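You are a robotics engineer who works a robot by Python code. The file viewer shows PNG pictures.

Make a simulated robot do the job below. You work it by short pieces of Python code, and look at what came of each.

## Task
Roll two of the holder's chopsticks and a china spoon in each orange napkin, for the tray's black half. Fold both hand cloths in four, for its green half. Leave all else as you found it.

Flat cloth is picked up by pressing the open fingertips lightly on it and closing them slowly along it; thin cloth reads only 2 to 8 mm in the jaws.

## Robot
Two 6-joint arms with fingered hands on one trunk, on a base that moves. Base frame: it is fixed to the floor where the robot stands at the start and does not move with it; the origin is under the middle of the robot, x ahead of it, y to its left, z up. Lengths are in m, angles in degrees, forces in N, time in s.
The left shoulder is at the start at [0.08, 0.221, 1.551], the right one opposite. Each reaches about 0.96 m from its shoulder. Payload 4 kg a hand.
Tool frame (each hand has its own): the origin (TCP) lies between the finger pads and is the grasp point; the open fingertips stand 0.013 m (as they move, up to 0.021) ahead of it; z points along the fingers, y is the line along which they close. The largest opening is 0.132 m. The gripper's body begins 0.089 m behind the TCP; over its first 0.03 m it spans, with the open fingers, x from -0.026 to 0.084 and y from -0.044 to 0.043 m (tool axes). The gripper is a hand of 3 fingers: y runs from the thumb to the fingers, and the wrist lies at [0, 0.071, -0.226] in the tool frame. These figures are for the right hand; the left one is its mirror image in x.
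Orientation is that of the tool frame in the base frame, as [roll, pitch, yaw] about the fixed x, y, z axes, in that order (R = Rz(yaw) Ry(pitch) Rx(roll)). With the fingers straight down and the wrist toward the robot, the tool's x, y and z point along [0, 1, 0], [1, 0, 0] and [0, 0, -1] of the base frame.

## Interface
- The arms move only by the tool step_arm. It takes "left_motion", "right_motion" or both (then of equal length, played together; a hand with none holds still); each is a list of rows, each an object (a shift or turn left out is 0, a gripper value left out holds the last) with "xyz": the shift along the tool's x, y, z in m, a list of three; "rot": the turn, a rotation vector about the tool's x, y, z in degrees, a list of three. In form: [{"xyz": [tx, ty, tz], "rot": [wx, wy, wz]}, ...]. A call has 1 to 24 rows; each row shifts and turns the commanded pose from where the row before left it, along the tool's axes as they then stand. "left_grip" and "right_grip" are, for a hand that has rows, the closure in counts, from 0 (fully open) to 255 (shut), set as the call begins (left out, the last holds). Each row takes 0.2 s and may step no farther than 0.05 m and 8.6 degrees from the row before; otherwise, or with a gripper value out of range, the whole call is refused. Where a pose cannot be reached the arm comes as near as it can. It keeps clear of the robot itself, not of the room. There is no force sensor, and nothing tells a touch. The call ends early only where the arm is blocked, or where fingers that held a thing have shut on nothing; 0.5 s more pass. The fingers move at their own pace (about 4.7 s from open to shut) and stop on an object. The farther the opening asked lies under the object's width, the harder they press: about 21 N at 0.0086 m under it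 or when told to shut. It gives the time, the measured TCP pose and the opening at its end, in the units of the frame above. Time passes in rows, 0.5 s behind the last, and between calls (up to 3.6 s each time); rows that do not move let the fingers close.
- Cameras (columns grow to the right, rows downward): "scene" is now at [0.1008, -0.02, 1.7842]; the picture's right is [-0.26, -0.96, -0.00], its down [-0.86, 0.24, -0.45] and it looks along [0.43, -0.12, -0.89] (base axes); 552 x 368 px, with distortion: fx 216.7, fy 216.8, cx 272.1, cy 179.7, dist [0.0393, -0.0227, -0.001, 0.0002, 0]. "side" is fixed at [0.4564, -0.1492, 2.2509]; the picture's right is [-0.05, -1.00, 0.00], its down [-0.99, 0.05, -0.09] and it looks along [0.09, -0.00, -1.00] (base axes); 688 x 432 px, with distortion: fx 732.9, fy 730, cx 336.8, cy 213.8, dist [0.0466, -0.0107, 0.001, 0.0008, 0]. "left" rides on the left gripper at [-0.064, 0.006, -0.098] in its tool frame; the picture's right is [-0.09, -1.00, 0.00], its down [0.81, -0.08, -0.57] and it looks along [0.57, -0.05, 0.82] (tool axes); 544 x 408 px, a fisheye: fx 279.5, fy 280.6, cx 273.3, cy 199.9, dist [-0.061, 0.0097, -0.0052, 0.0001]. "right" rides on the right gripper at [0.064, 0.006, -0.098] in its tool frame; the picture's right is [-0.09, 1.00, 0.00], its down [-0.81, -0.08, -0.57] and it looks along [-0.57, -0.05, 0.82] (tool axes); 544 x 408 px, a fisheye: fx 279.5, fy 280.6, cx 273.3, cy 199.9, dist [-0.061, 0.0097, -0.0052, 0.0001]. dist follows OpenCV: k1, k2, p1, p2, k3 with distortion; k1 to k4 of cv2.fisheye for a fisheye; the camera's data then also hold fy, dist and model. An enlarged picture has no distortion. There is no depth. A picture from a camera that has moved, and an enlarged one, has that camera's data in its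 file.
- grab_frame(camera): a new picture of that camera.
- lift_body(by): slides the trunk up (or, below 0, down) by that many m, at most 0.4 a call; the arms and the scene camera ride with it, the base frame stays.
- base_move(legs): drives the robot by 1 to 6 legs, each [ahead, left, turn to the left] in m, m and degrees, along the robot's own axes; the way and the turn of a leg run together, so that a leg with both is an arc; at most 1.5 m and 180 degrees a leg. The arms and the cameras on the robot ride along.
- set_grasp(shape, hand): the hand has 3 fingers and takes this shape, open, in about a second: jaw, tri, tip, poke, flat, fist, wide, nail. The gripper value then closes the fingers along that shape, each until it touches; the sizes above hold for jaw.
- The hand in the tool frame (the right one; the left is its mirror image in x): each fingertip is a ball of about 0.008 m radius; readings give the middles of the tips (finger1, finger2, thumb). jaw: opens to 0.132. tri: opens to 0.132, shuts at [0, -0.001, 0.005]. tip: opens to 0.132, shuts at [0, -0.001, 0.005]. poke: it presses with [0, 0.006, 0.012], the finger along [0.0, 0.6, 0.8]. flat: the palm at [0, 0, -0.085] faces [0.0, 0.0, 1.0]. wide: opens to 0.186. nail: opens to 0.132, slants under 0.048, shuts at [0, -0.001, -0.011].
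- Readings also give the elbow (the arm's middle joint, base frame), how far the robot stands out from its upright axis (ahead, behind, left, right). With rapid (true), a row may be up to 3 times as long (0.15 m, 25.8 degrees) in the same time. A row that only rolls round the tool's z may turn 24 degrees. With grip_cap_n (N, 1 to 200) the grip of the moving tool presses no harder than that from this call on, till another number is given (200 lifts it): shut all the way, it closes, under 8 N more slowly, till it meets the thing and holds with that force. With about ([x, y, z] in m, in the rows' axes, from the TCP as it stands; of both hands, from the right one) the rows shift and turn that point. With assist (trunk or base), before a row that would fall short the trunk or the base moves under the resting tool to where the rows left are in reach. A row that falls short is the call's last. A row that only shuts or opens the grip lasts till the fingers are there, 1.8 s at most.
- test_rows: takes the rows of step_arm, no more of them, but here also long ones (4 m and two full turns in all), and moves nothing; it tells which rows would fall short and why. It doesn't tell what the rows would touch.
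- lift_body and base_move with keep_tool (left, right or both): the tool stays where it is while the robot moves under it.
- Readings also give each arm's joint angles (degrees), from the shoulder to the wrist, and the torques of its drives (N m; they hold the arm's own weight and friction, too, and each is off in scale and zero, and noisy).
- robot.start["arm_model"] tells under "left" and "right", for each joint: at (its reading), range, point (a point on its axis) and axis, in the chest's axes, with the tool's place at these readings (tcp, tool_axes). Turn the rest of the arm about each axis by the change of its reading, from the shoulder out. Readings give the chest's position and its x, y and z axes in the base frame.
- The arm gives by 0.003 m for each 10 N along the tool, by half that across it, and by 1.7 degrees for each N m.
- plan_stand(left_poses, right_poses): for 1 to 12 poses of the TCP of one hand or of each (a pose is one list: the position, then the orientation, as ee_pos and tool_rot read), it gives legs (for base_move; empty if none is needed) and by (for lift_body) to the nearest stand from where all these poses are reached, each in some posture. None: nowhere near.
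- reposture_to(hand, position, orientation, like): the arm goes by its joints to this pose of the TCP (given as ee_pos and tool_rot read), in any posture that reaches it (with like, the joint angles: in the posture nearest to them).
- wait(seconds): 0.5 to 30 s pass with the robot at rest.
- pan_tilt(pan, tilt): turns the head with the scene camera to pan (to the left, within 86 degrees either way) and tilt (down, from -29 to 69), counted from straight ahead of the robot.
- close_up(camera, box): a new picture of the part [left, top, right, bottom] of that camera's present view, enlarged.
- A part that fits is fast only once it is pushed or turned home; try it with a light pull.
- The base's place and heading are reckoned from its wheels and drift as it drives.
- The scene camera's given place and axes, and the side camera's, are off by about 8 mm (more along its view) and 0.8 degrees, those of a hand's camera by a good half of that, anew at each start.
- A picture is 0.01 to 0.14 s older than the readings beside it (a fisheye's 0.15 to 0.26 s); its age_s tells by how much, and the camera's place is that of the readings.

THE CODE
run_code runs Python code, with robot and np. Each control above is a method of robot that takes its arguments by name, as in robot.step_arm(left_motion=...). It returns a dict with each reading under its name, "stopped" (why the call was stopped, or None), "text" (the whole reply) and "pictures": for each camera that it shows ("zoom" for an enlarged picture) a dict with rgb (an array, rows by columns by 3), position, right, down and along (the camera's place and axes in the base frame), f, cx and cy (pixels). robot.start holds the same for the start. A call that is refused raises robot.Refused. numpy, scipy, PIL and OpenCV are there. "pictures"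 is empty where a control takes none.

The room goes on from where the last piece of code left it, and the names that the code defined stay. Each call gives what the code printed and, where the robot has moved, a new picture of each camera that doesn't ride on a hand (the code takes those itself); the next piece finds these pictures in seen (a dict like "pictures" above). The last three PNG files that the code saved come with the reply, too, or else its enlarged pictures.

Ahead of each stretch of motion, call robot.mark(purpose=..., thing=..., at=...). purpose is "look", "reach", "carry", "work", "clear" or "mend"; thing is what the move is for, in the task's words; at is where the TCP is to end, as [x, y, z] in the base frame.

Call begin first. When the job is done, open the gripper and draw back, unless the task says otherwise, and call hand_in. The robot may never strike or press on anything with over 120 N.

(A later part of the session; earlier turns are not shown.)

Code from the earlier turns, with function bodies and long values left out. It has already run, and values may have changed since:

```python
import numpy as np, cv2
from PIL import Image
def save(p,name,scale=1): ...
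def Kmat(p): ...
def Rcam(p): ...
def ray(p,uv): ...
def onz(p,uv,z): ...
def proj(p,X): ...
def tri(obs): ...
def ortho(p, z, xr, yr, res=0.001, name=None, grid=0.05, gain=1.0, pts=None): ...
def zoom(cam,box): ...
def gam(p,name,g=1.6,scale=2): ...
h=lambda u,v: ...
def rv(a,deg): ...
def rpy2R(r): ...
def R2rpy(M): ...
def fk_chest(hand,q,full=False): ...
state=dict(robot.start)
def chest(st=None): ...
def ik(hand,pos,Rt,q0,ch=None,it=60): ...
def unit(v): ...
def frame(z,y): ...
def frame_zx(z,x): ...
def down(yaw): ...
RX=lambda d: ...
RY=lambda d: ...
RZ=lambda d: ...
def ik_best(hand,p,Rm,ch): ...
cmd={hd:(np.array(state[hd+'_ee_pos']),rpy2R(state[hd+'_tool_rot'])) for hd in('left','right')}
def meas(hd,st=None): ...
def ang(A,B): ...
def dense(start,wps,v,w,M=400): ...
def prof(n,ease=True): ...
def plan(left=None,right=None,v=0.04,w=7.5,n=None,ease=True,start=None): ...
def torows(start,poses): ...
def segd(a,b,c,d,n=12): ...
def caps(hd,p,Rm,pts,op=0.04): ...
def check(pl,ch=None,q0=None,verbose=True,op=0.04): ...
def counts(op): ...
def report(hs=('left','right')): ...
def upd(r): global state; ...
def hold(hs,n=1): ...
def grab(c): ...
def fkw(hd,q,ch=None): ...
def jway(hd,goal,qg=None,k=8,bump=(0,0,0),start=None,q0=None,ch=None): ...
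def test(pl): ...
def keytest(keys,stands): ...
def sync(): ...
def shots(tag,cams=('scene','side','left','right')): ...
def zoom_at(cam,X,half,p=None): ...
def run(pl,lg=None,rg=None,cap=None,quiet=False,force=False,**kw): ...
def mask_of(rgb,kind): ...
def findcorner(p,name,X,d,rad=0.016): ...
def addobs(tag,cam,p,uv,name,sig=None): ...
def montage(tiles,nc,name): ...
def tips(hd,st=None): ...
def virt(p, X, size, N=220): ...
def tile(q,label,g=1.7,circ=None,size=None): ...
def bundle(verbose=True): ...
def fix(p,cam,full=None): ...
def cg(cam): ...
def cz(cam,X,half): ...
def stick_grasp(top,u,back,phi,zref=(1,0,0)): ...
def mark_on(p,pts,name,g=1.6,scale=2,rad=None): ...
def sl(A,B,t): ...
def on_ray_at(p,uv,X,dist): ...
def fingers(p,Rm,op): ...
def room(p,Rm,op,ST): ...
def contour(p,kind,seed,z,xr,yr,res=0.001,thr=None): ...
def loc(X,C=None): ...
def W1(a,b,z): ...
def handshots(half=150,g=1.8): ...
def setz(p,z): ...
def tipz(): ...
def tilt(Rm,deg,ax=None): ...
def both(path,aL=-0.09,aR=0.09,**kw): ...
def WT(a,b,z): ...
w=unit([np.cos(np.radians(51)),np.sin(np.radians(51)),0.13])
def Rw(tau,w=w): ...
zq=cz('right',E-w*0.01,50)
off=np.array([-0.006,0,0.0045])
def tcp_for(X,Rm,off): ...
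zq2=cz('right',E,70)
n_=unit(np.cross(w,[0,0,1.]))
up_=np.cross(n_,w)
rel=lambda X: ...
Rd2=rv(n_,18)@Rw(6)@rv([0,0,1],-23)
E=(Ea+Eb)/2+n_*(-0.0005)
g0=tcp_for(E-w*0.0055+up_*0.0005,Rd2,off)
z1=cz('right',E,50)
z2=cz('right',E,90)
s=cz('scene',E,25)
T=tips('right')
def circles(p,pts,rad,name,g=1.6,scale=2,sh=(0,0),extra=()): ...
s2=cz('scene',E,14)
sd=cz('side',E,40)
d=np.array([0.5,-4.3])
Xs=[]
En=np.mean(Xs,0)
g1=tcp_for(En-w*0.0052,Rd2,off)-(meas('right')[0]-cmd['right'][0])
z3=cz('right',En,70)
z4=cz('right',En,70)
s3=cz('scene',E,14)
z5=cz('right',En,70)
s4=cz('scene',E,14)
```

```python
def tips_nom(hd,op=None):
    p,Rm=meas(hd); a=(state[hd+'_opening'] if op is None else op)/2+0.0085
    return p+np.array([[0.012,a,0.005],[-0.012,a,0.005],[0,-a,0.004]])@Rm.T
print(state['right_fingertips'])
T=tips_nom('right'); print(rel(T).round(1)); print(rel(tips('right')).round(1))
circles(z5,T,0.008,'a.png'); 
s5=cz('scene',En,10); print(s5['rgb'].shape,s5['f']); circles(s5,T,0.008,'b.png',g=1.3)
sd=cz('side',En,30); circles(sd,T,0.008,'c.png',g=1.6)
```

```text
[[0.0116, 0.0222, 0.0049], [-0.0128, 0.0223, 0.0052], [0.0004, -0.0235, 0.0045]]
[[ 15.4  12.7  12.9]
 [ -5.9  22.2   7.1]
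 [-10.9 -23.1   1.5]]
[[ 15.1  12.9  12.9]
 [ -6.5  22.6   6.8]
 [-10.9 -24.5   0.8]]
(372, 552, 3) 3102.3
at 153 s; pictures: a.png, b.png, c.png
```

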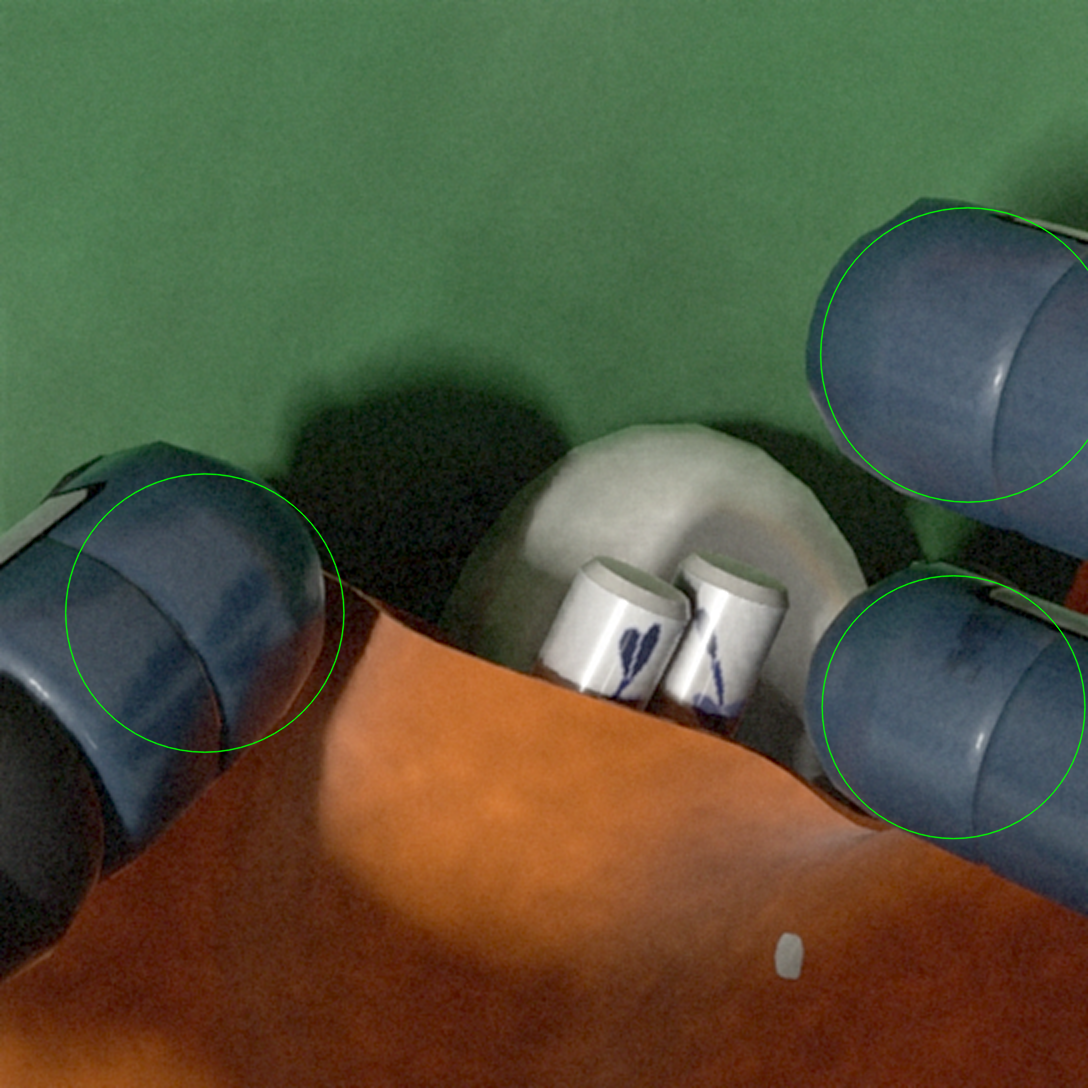

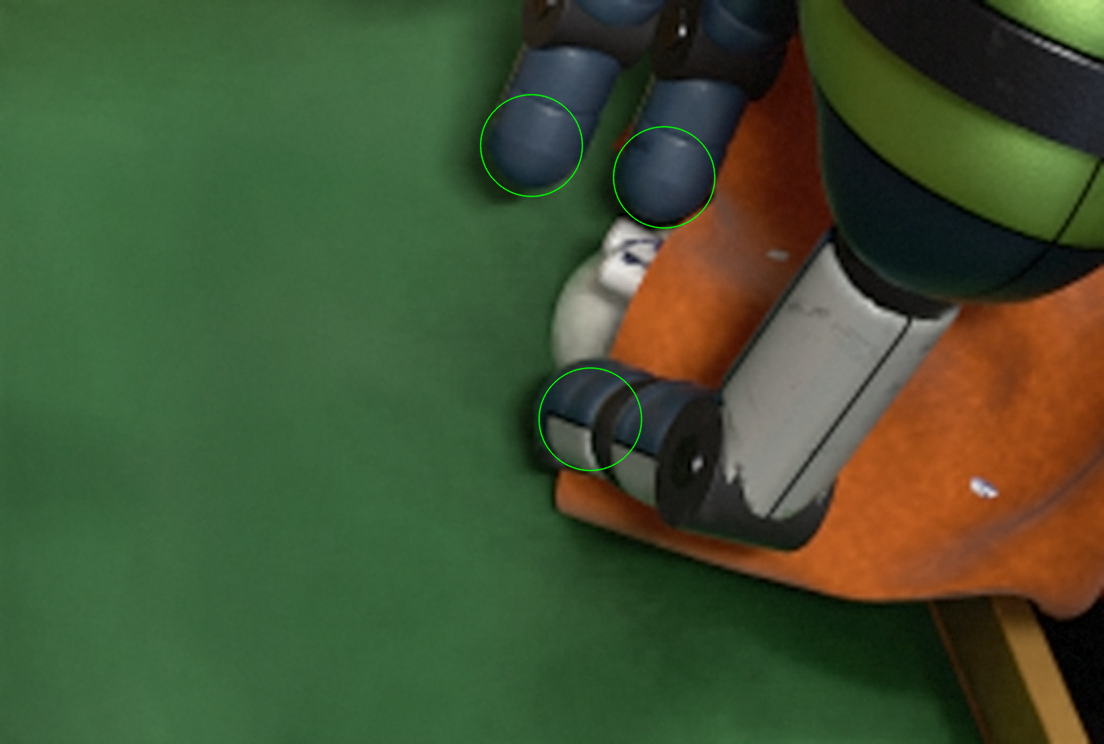

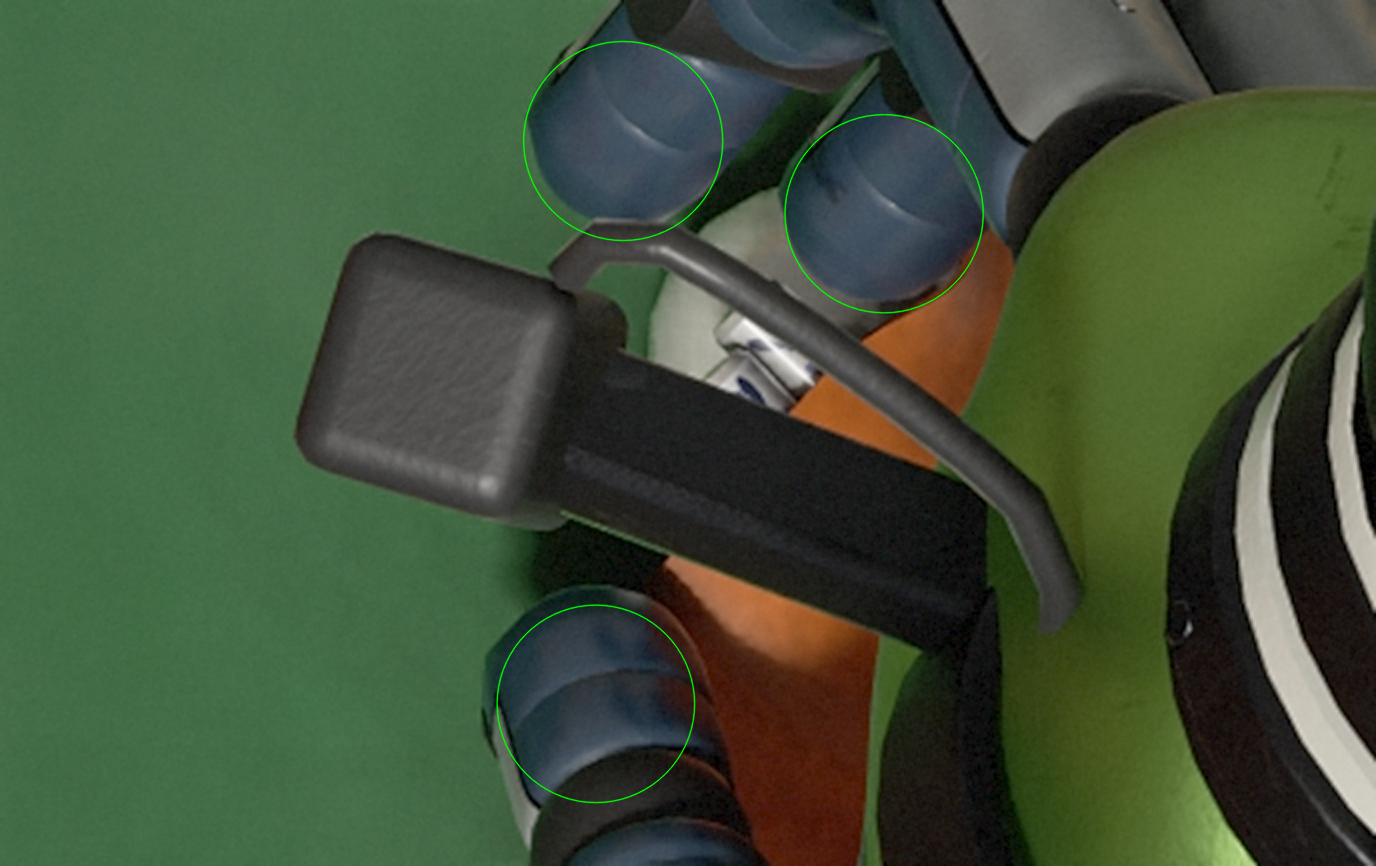

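```python
def hh(u,v,d): return np.array(h(u-d[0],v-d[1]))
Xs=[]
for nm,u1,u2,u3 in (('a',(733,574),(613,236),(724,324)),('b',(637,581),(606,268),(716,373))):
    obs=[(z5,hh(*u1,(-15,-4))),(s5,hh(*u2,(0,-7))),(sd,hh(*u3,(-3,-17)))]
    for idx in ([0,1,2],[0,1],[0,2],[1,2]):
        X,r=tri([obs[i] for i in idx]); print(nm,idx,rel(X).round(1),r)
    Xs.append(tri(obs)[0])
print(rel(sd['position']).round())
for zz in (0.897,0.902,0.907):
    P=onz(s5,hh(983,488,(0,-7)),zz); P=np.array(P).reshape(-1); dv=np.mean(Xs,0)-P; print(P,np.degrees(np.arctan2(dv[1],dv[0])))
```

```text
a [0, 1, 2] [-1.9  7.   5.5] [0.0009, 0.001, 0.0006]
a [0, 1] [-2.2  8.8  3.1] [0.0007, 0.0007]
a [0, 2] [-1.1  6.2  7.7] [0.0006, 0.0006]
a [1, 2] [-2.3  6.3  6.6] [0.0006, 0.0006]
b [0, 1, 2] [-3.8  3.2  2.3] [0.0005, 0.0002, 0.0003]
b [0, 1] [-3.6  2.8  2.9] [0.0003, 0.0003]
b [0, 2] [-4.5  4.4 -2.1] [0.0, 0.0]
b [1, 2] [-3.9  3.4  2.4] [0.0, 0.0]
[ 146. -287. 1347.]
[ 0.64221149 -0.35084472  0.897     ] 35.02146130111175
[ 0.63897558 -0.34851044  0.902     ] 32.08194788555303
[ 0.63573968 -0.34617616  0.907     ] 29.259986087202847
at 153 s; pictures: none, as the robot has not moved
```

```python
def planeN(p,u0,u1): return unit(np.cross(ray(p,h(*u0))[0],ray(p,h(*u1))[0]))
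N5b=planeN(z5,(583,568),(534,664)); N5b2=planeN(z5,(691,618),(645,708)); N5a=planeN(z5,(788,608),(738,728))
N3=[planeN(z3,(499,566),(458,712)),planeN(z3,(615,600),(570,765)),planeN(z3,(732,585),(677,765))]
Nq=[planeN(zq,(415,628),(428,775)),planeN(zq,(572,608),(581,733)),planeN(zq,(705,520),(710,680))]
Nq2=[planeN(zq2,(467,590),(423,700)),planeN(zq2,(570,618),(535,700)),planeN(zq2,(667,585),(628,675))]
Ns=[planeN(sd,(741,349),(800,400)),planeN(sd,(718,338),(795,400))]
Nsc=[planeN(s5,(609,252),(983,488))]
def hd_(N,slope):
    # heading of the direction in plane N with given slope
    hs=np.radians(np.arange(0,90,0.25)); D=np.c_[np.cos(hs),np.sin(hs),np.full(len(hs),slope)]; return np.degrees(hs[np.argmin(abs(D@N))])
for nm,Nl in dict(z5=[N5b,N5b2,N5a],z3=N3,zq=Nq,zq2=Nq2,side=Ns,scene=Nsc).items():
    print(nm,{sl_:[float(hd_(N,sl_)) for N in Nl] for sl_ in(-0.2,-0.1,0,0.13)})
sd2=cz('side',[0.64,-0.39,0.89],90); gam(sd2,'a.png',g=1.5)
s6=cz('scene',[0.64,-0.38,0.89],30); gam(s6,'b.png',g=1.5)
gam(cg('right'),'c.png')
```

```text
z5 {-0.2: [33.25, 32.75, 37.25], -0.1: [35.25, 35.0, 40.0], 0: [37.25, 37.25, 42.5], 0.13: [39.5, 40.25, 45.75]}
z3 {-0.2: [45.5, 45.75, 43.75], -0.1: [47.25, 47.75, 46.0], 0: [48.75, 49.75, 48.25], 0.13: [50.75, 52.25, 51.25]}
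zq {-0.2: [43.5, 43.25, 41.25], -0.1: [45.0, 45.25, 43.75], 0: [46.75, 47.25, 46.0], 0.13: [48.75, 49.75, 49.0]}
zq2 {-0.2: [39.25, 38.25, 38.25], -0.1: [43.0, 42.75, 43.0], 0: [47.0, 47.0, 47.75], 0.13: [52.0, 52.75, 54.0]}
side {-0.2: [43.0, 45.0], -0.1: [44.25, 46.25], 0: [45.5, 47.5], 0.13: [47.0, 49.25]}
scene {-0.2: [25.5], -0.1: [29.75], 0: [34.25], 0.13: [39.75]}
at 153 s; pictures: a.png, b.png, c.png
```

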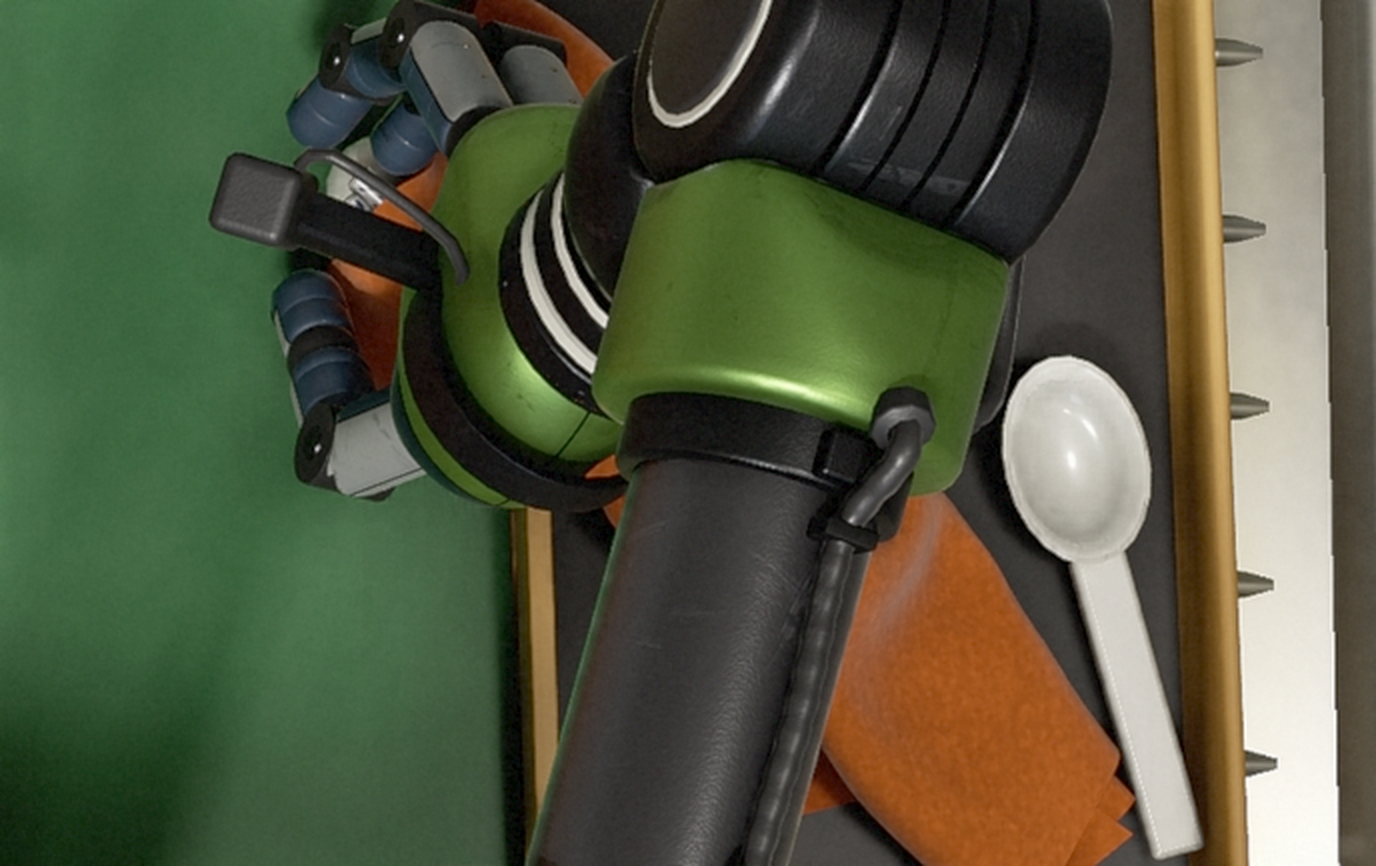

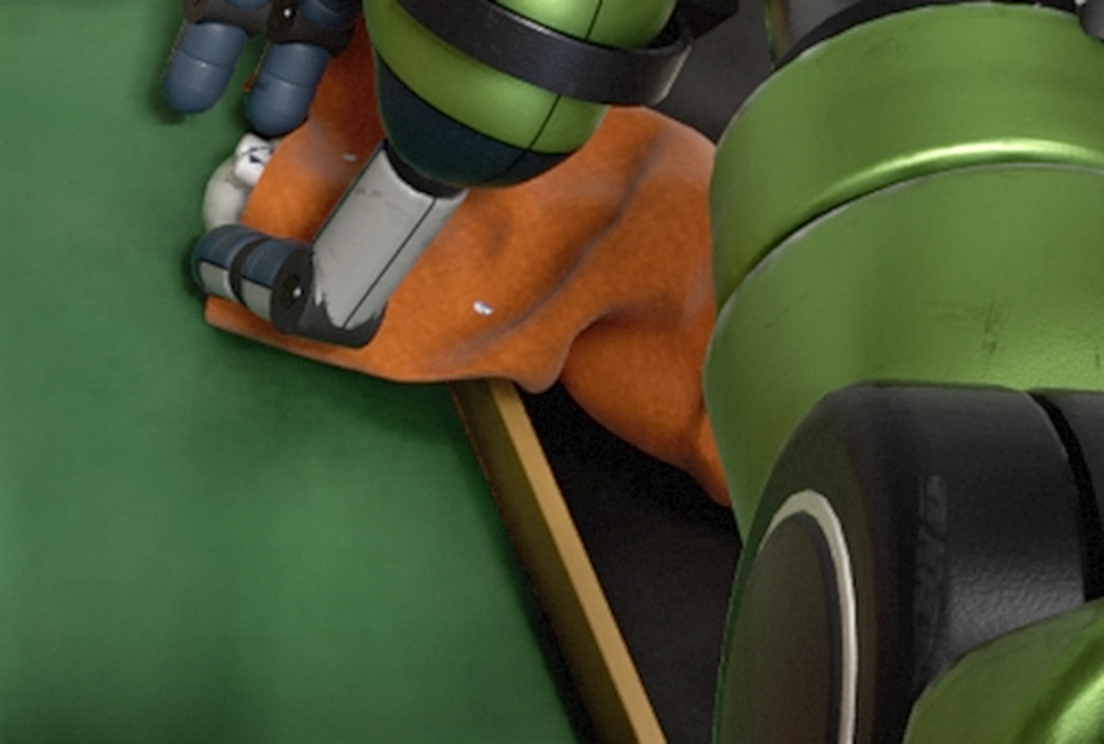

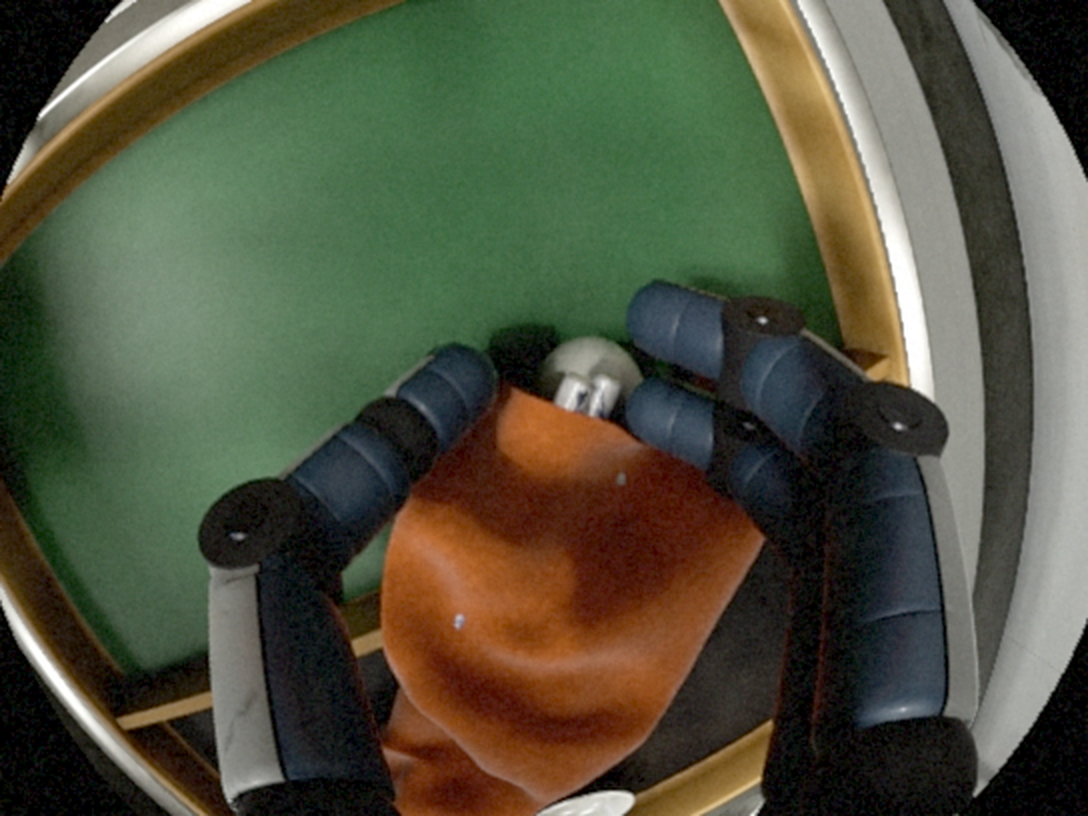

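```python
g2=cmd['right'][0]+n_*0.0025-w*0.0005
run(plan(right=[(g2,Rd2)],n=5),rg=255,cap=8)
print(state['right_fingertips'], rel(tips('right')).round(1))
z6=cz('right',En,70); gam(z6,'b.png')
```

```text
right at [ 0.6943 -0.3079  0.9037] err mm [-0.3 -0.1 -0.1] deg 0.41 open 0.0 q [  20.   36.   50.   18. -112.   -7.] tau [-0.95 29.44  9.71  0.43 -0.64 -0.04]
t 156.0 chest [0.0438, 0.0288, 1.4666] stopped None
[[0.0121, 0.0039, 0.0057], [-0.0118, 0.0081, 0.005], [-0.0006, -0.0024, 0.004]] [[  8.6  -1.9   8.4]
 [-11.3  11.3   4.2]
 [ -5.4  -2.8   5.6]]
at 156 s; pictures: scene, side, b.png
```

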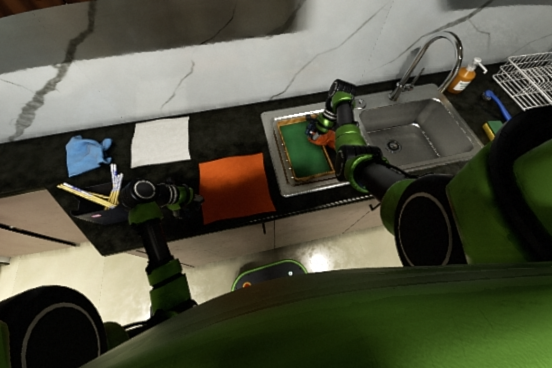

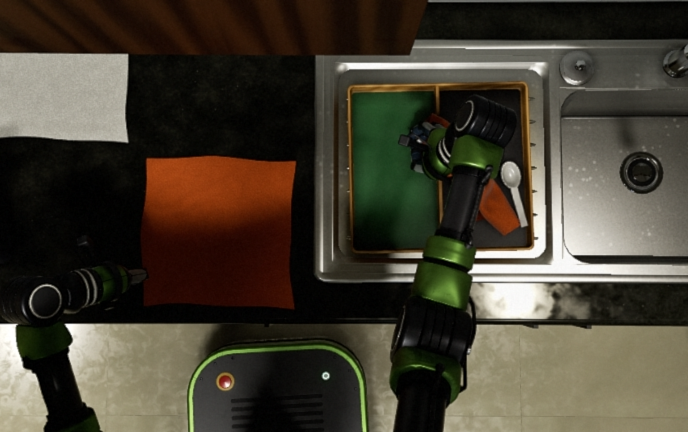

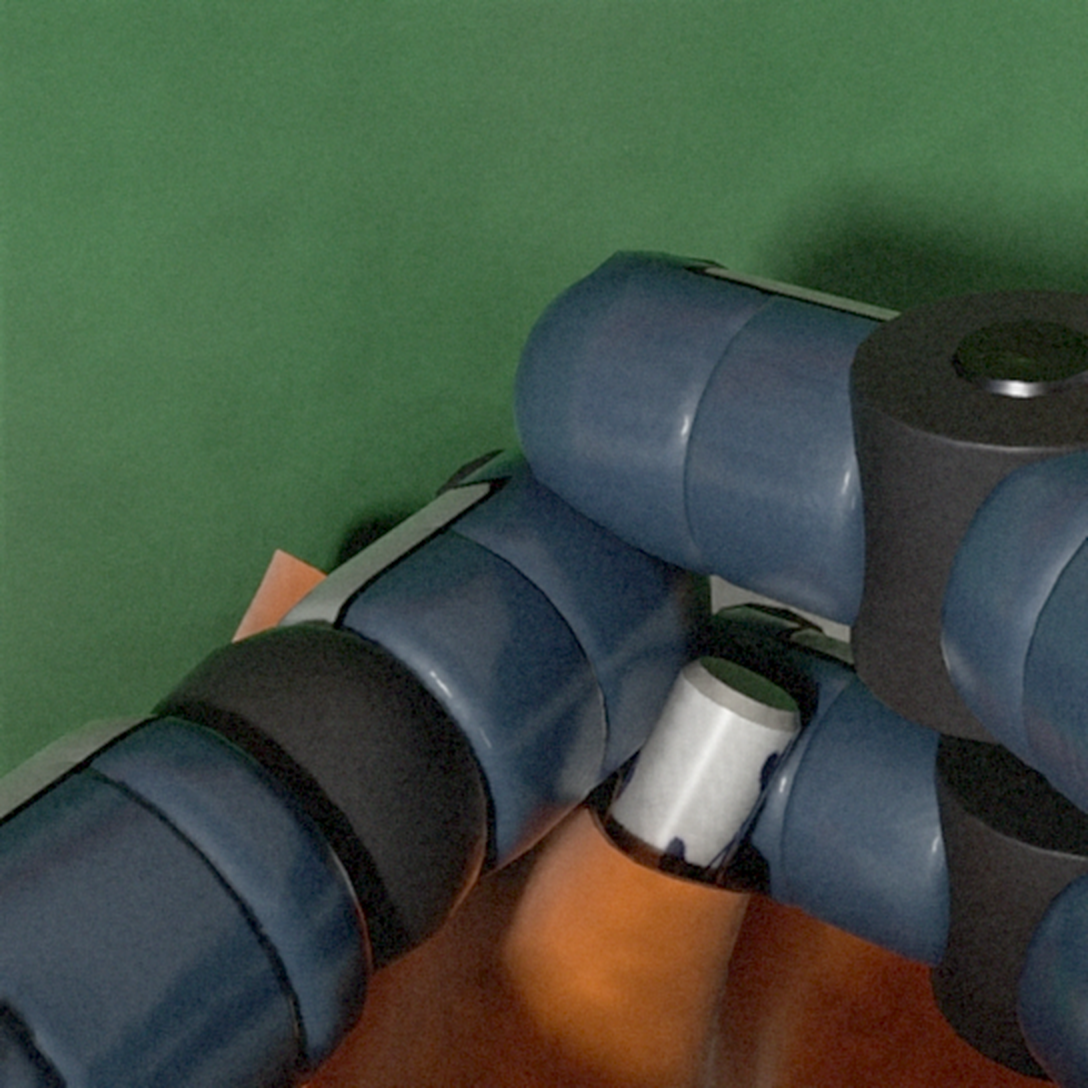

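```python
g3=cmd['right'][0]+up_*0.004-w*0.002
run(plan(right=[(g3,Rd2)],n=3),rg=counts(0.008))
print(state['right_fingertips'], rel(tips('right')).round(1))
z7=cz('right',En,70); gam(z7,'a.png'); s7=cz('scene',En,10); gam(s7,'b.png',g=1.3)
```

```text
right at [ 0.6935 -0.3104  0.9074] err mm [ 0.5 -0.6 -0.1] deg 0.44 open 0.0056 q [  20.   36.   51.   18. -113.   -7.] tau [-1.62 28.29 10.24  0.42 -0.87 -0.05]
t 157.0 chest [0.0437, 0.0288, 1.4666] stopped None
[[0.0111, 0.0107, 0.0053], [-0.0115, 0.0122, 0.0059], [0.0003, -0.0128, 0.0052]] [[  8.    5.6  14. ]
 [-11.3  16.    8.3]
 [ -9.7 -11.6   6.4]]
at 157 s; pictures: scene, side, a.png, b.png
```

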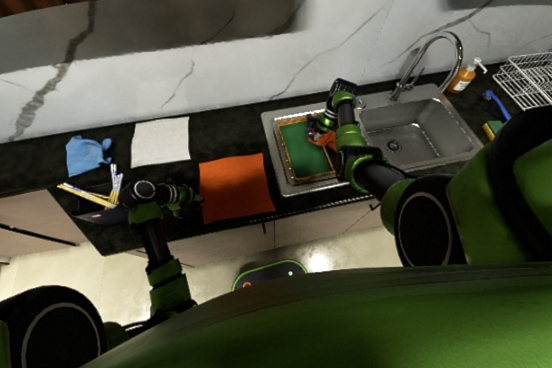

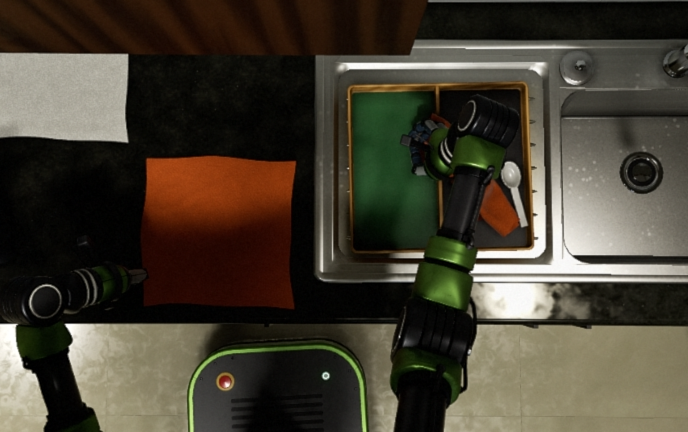

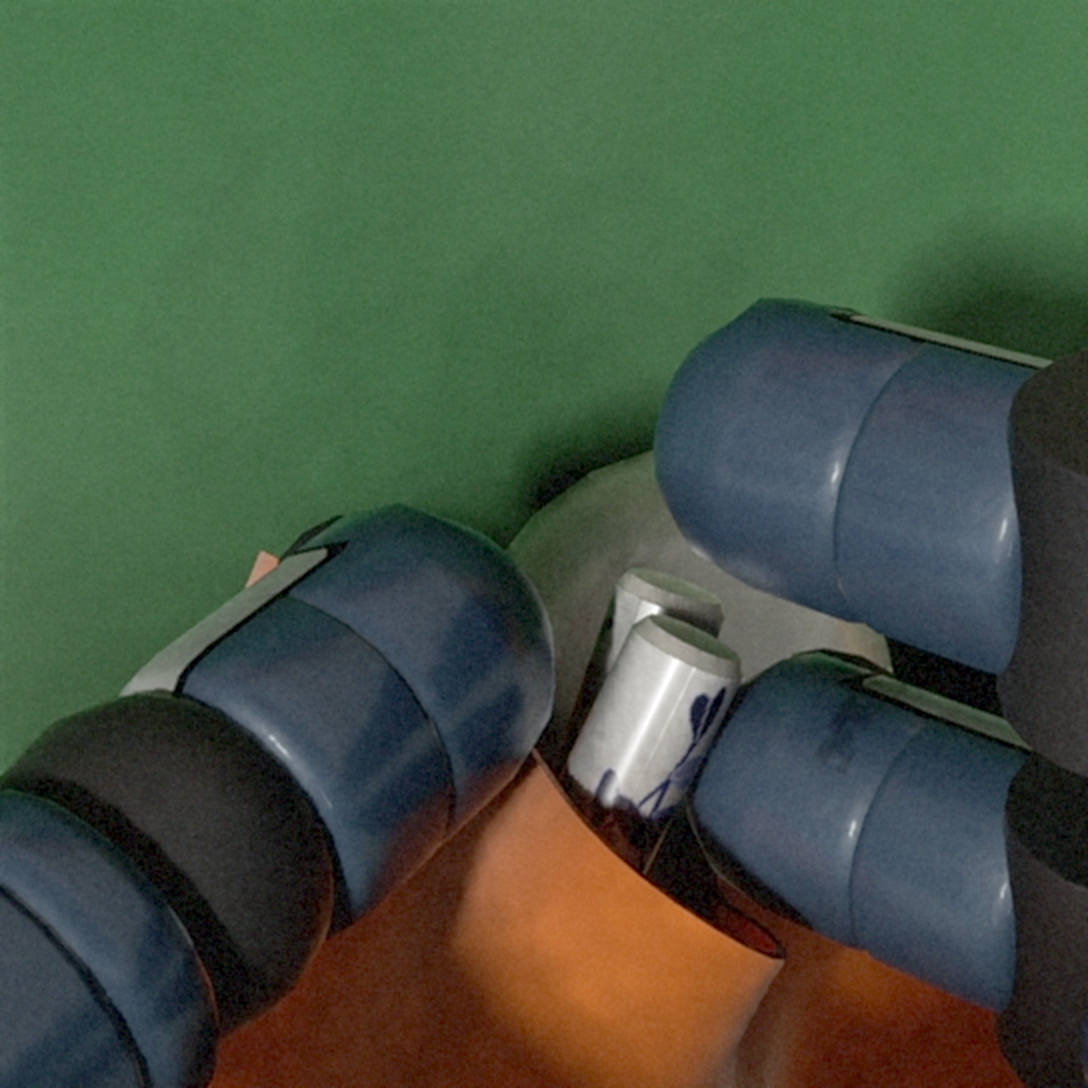

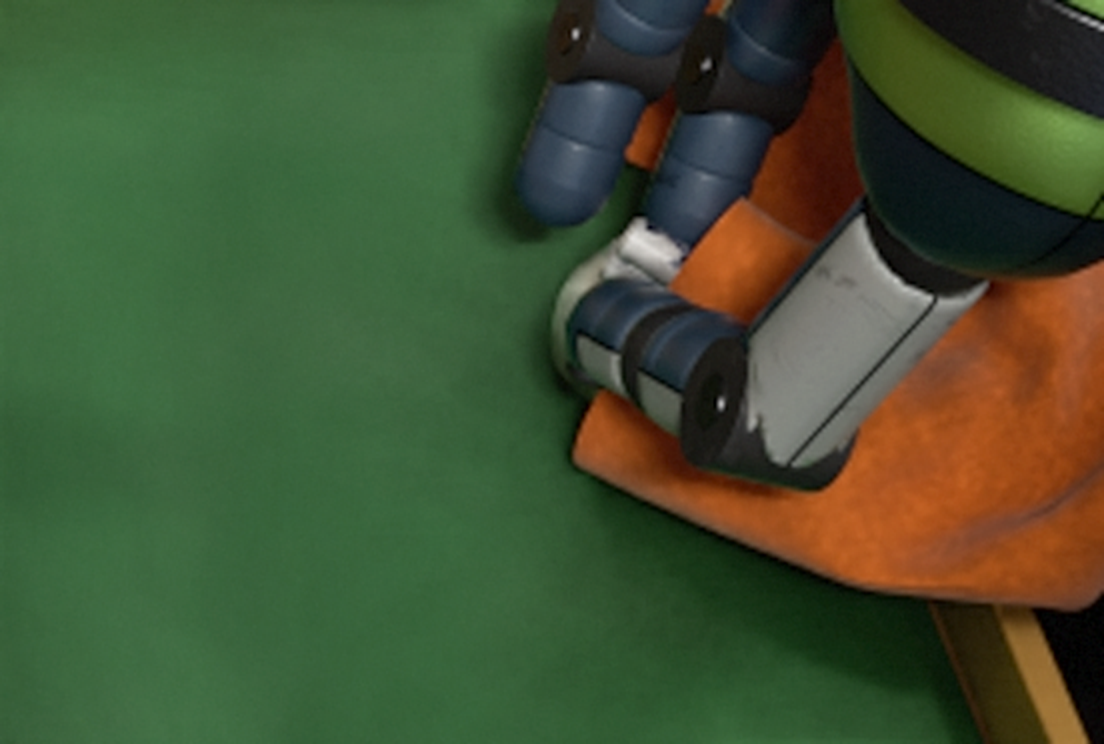

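```python
T=tips('right'); circles(z7,T,0.008,'a.png'); circles(s7,T,0.008,'b.png',g=1.3)
sd=cz('side',En,30); circles(sd,T,0.008,'c.png',g=1.6)
for nm,u1,u2 in (('b',(686,637),(633,238)),('a',(668,588),(609,266))):
    X,r=tri([(z7,hh(*u1,(-10,-4))),(s7,hh(*u2,(0,-7)))]); print(nm,rel(X).round(1),r)
print(rel(T).round(1))
```

```text
b [-5.1  4.1 10. ] [0.001, 0.001]
a [-3.8  5.1  0.7] [0.0005, 0.0005]
[[  8.    5.6  14. ]
 [-11.3  16.    8.3]
 [ -9.7 -11.6   6.4]]
at 157 s; pictures: a.png, b.png, c.png
```

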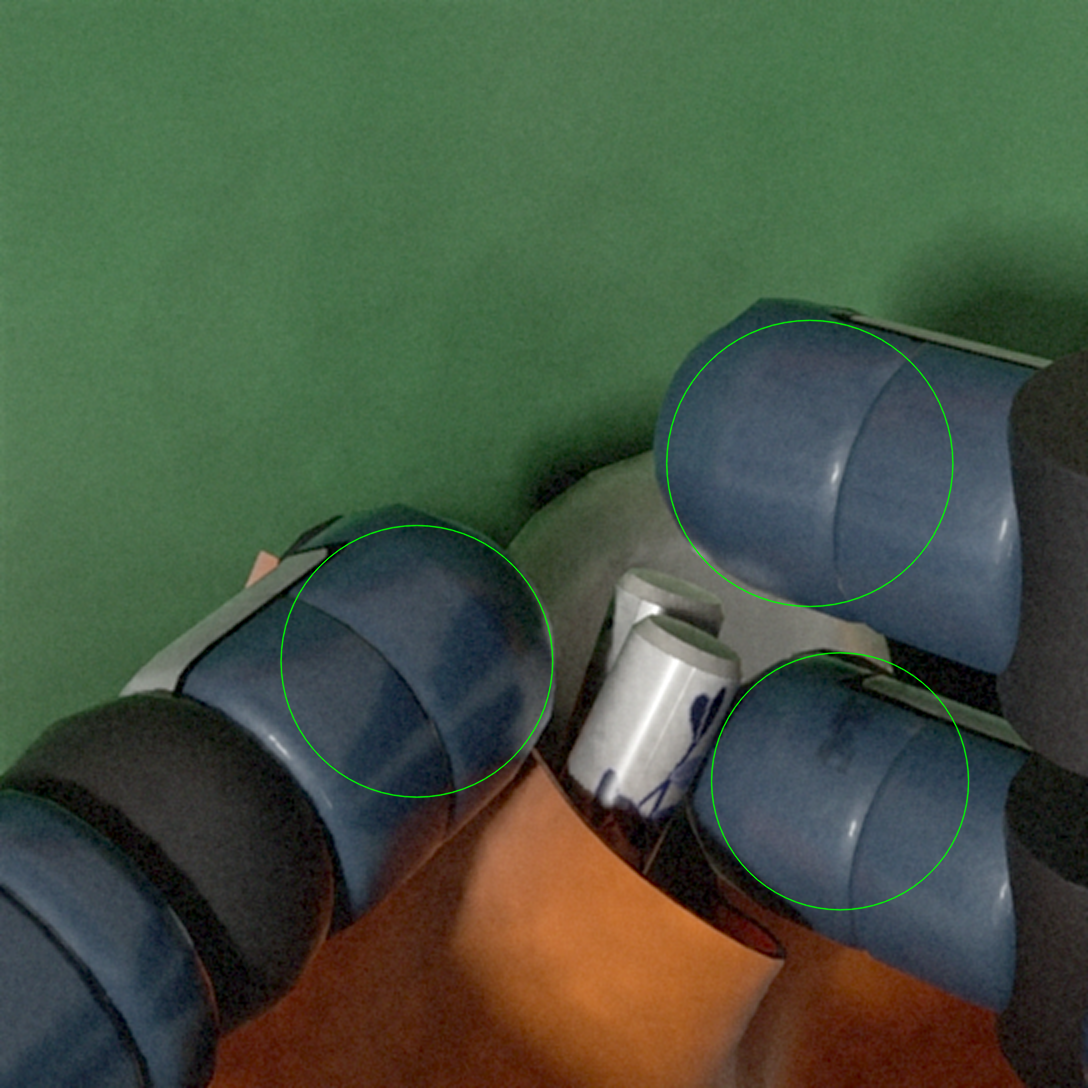

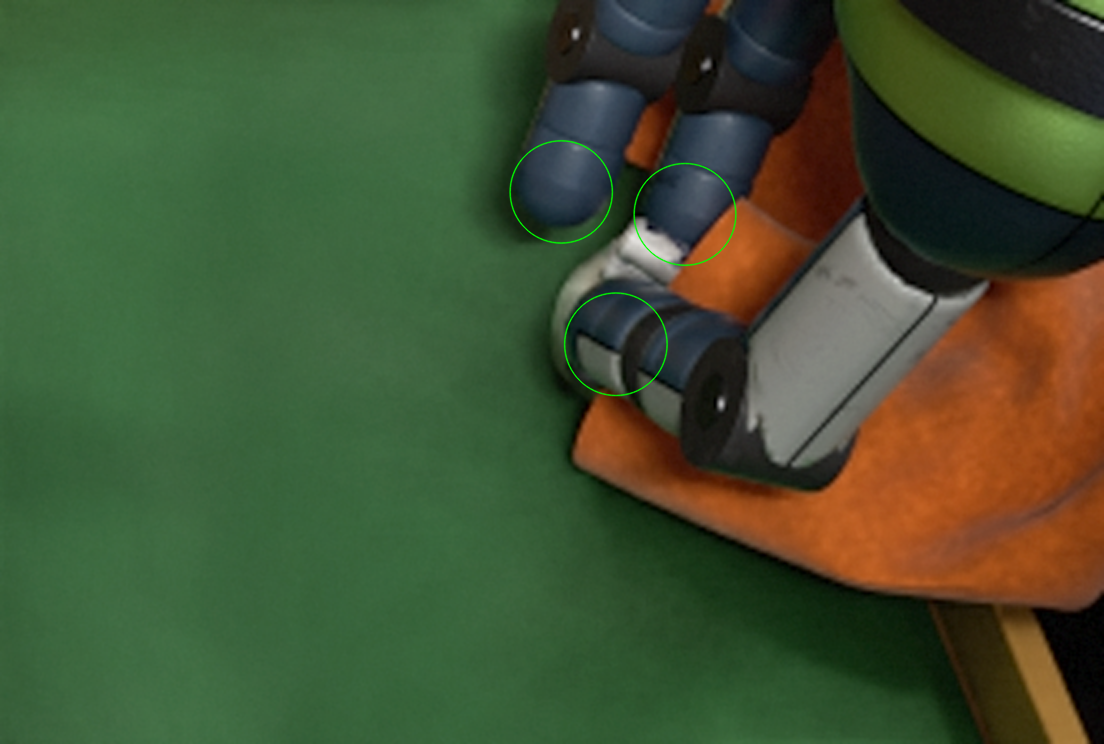

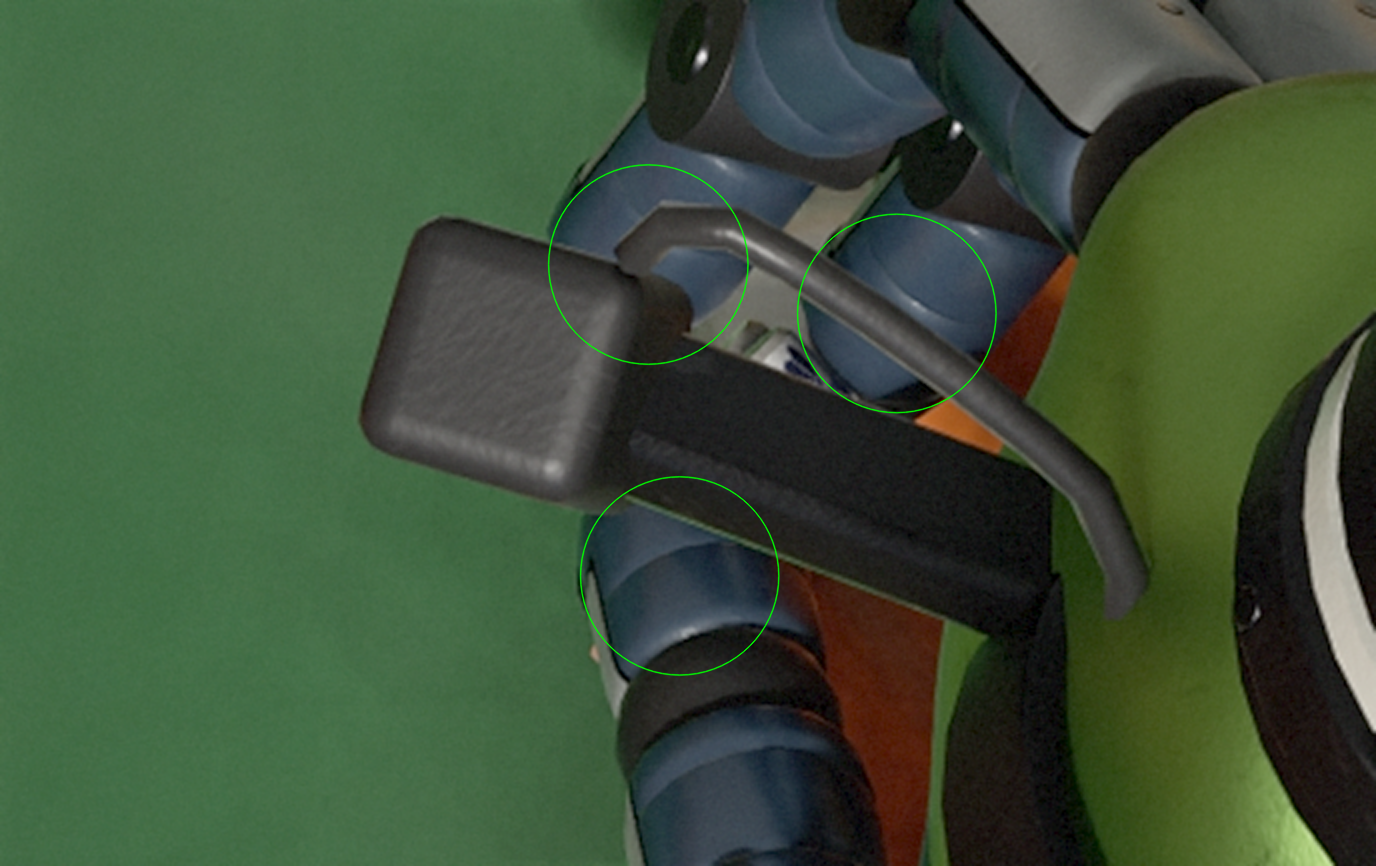

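```python
g4=cmd['right'][0]+up_*0.001
run(plan(right=[(g4,Rd2)],n=4),rg=255,cap=5)
print(state['right_fingertips'], rel(tips('right')).round(1)); T=tips('right'); print(np.linalg.norm(T[1]-T[2]))
z8=cz('right',En,70); gam(z8,'a.png')
```

```text
right at [ 0.6936 -0.3105  0.9082] err mm [ 0.6 -0.6 -0.3] deg 0.41 open 0.0 q [  20.   36.   51.   18. -113.   -7.] tau [-1.280e+00  2.957e+01  1.052e+01  3.700e-01 -9.000e-01 -2.000e-02]
t 158.9 chest [0.0438, 0.0288, 1.4666] stopped None
[[0.0119, 0.0025, 0.0046], [-0.012, 0.0098, 0.0062], [0.0, -0.0057, 0.0043]] [[  5.7  -2.1  13.8]
 [-12.4  14.1   8.1]
 [ -7.7  -4.9   9.5]]
0.0196941615713896
at 159 s; pictures: scene, side, a.png
```

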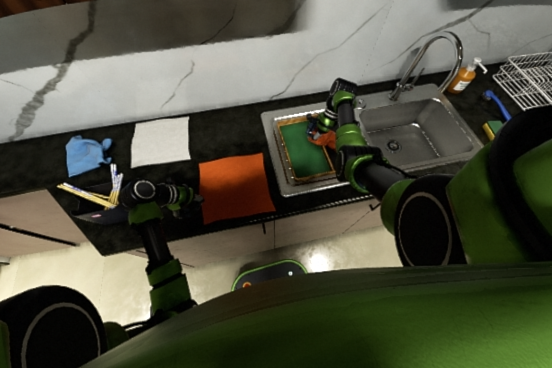

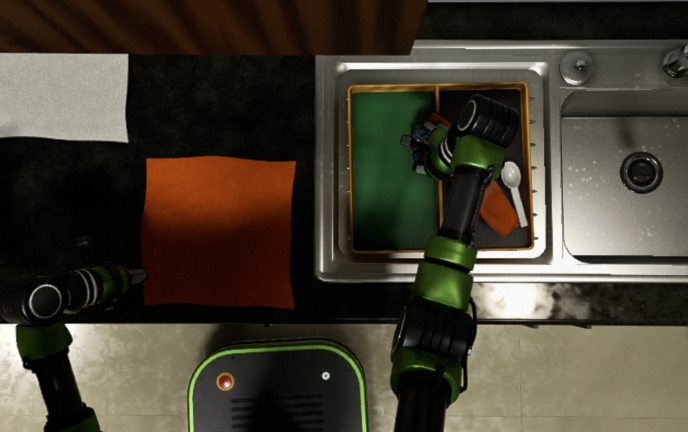

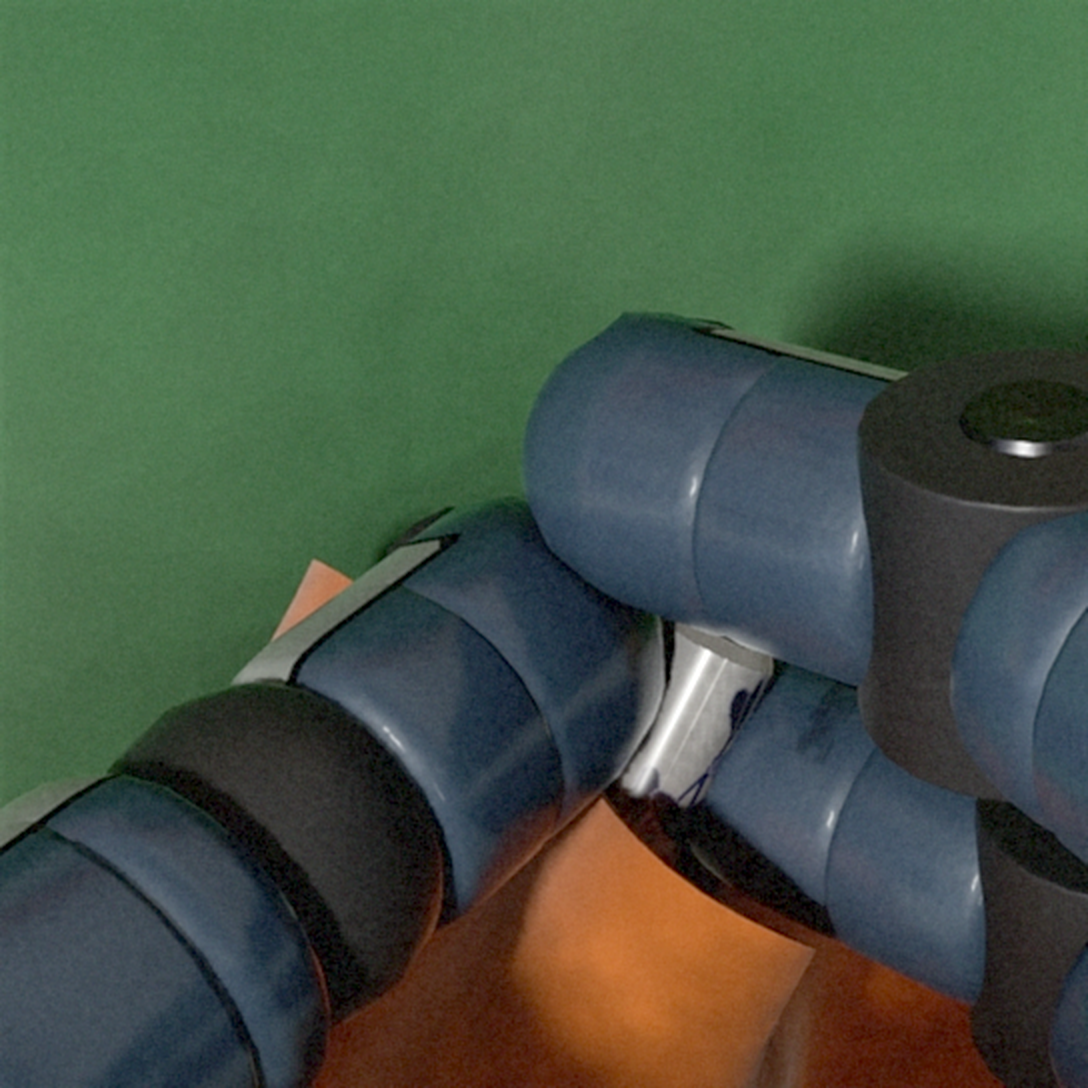

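```python
wb=np.array([np.cos(np.radians(38)),np.sin(np.radians(38)),0.0])
g5=cmd['right'][0]+wb*0.042
pl=plan(right=[(g5,Rd2)],v=0.008); check(pl,op=0.01); run(pl)
T=tips('right'); print(np.linalg.norm(T[1]-T[2]))
z9=cz('right',En+wb*0.02,110); gam(z9,'a.png'); s9=cz('scene',En,16); gam(s9,'b.png',g=1.3)
```

```text
right 7 rows; ik err 0.0000 0.0 qmin [  17.   38.   37.   18. -112.   -7.] qmax [  20.   44.   48.   19. -106.   -6.] end [  17.   44.   37.   19. -106.   -6.] dq 3.0
   near: {}
right at [ 0.7258 -0.2846  0.9079] err mm [-0.3 -0.6 -0.6] deg 0.41 open 0.0 q [  16.   42.   40.   19. -108.   -5.] tau [-1.06 30.67 10.11  0.47 -0.72  0.04]
t 160.8 chest [0.0439, 0.0289, 1.4666] stopped None
0.0196941615713896
at 161 s; pictures: scene, side, a.png, b.png
```

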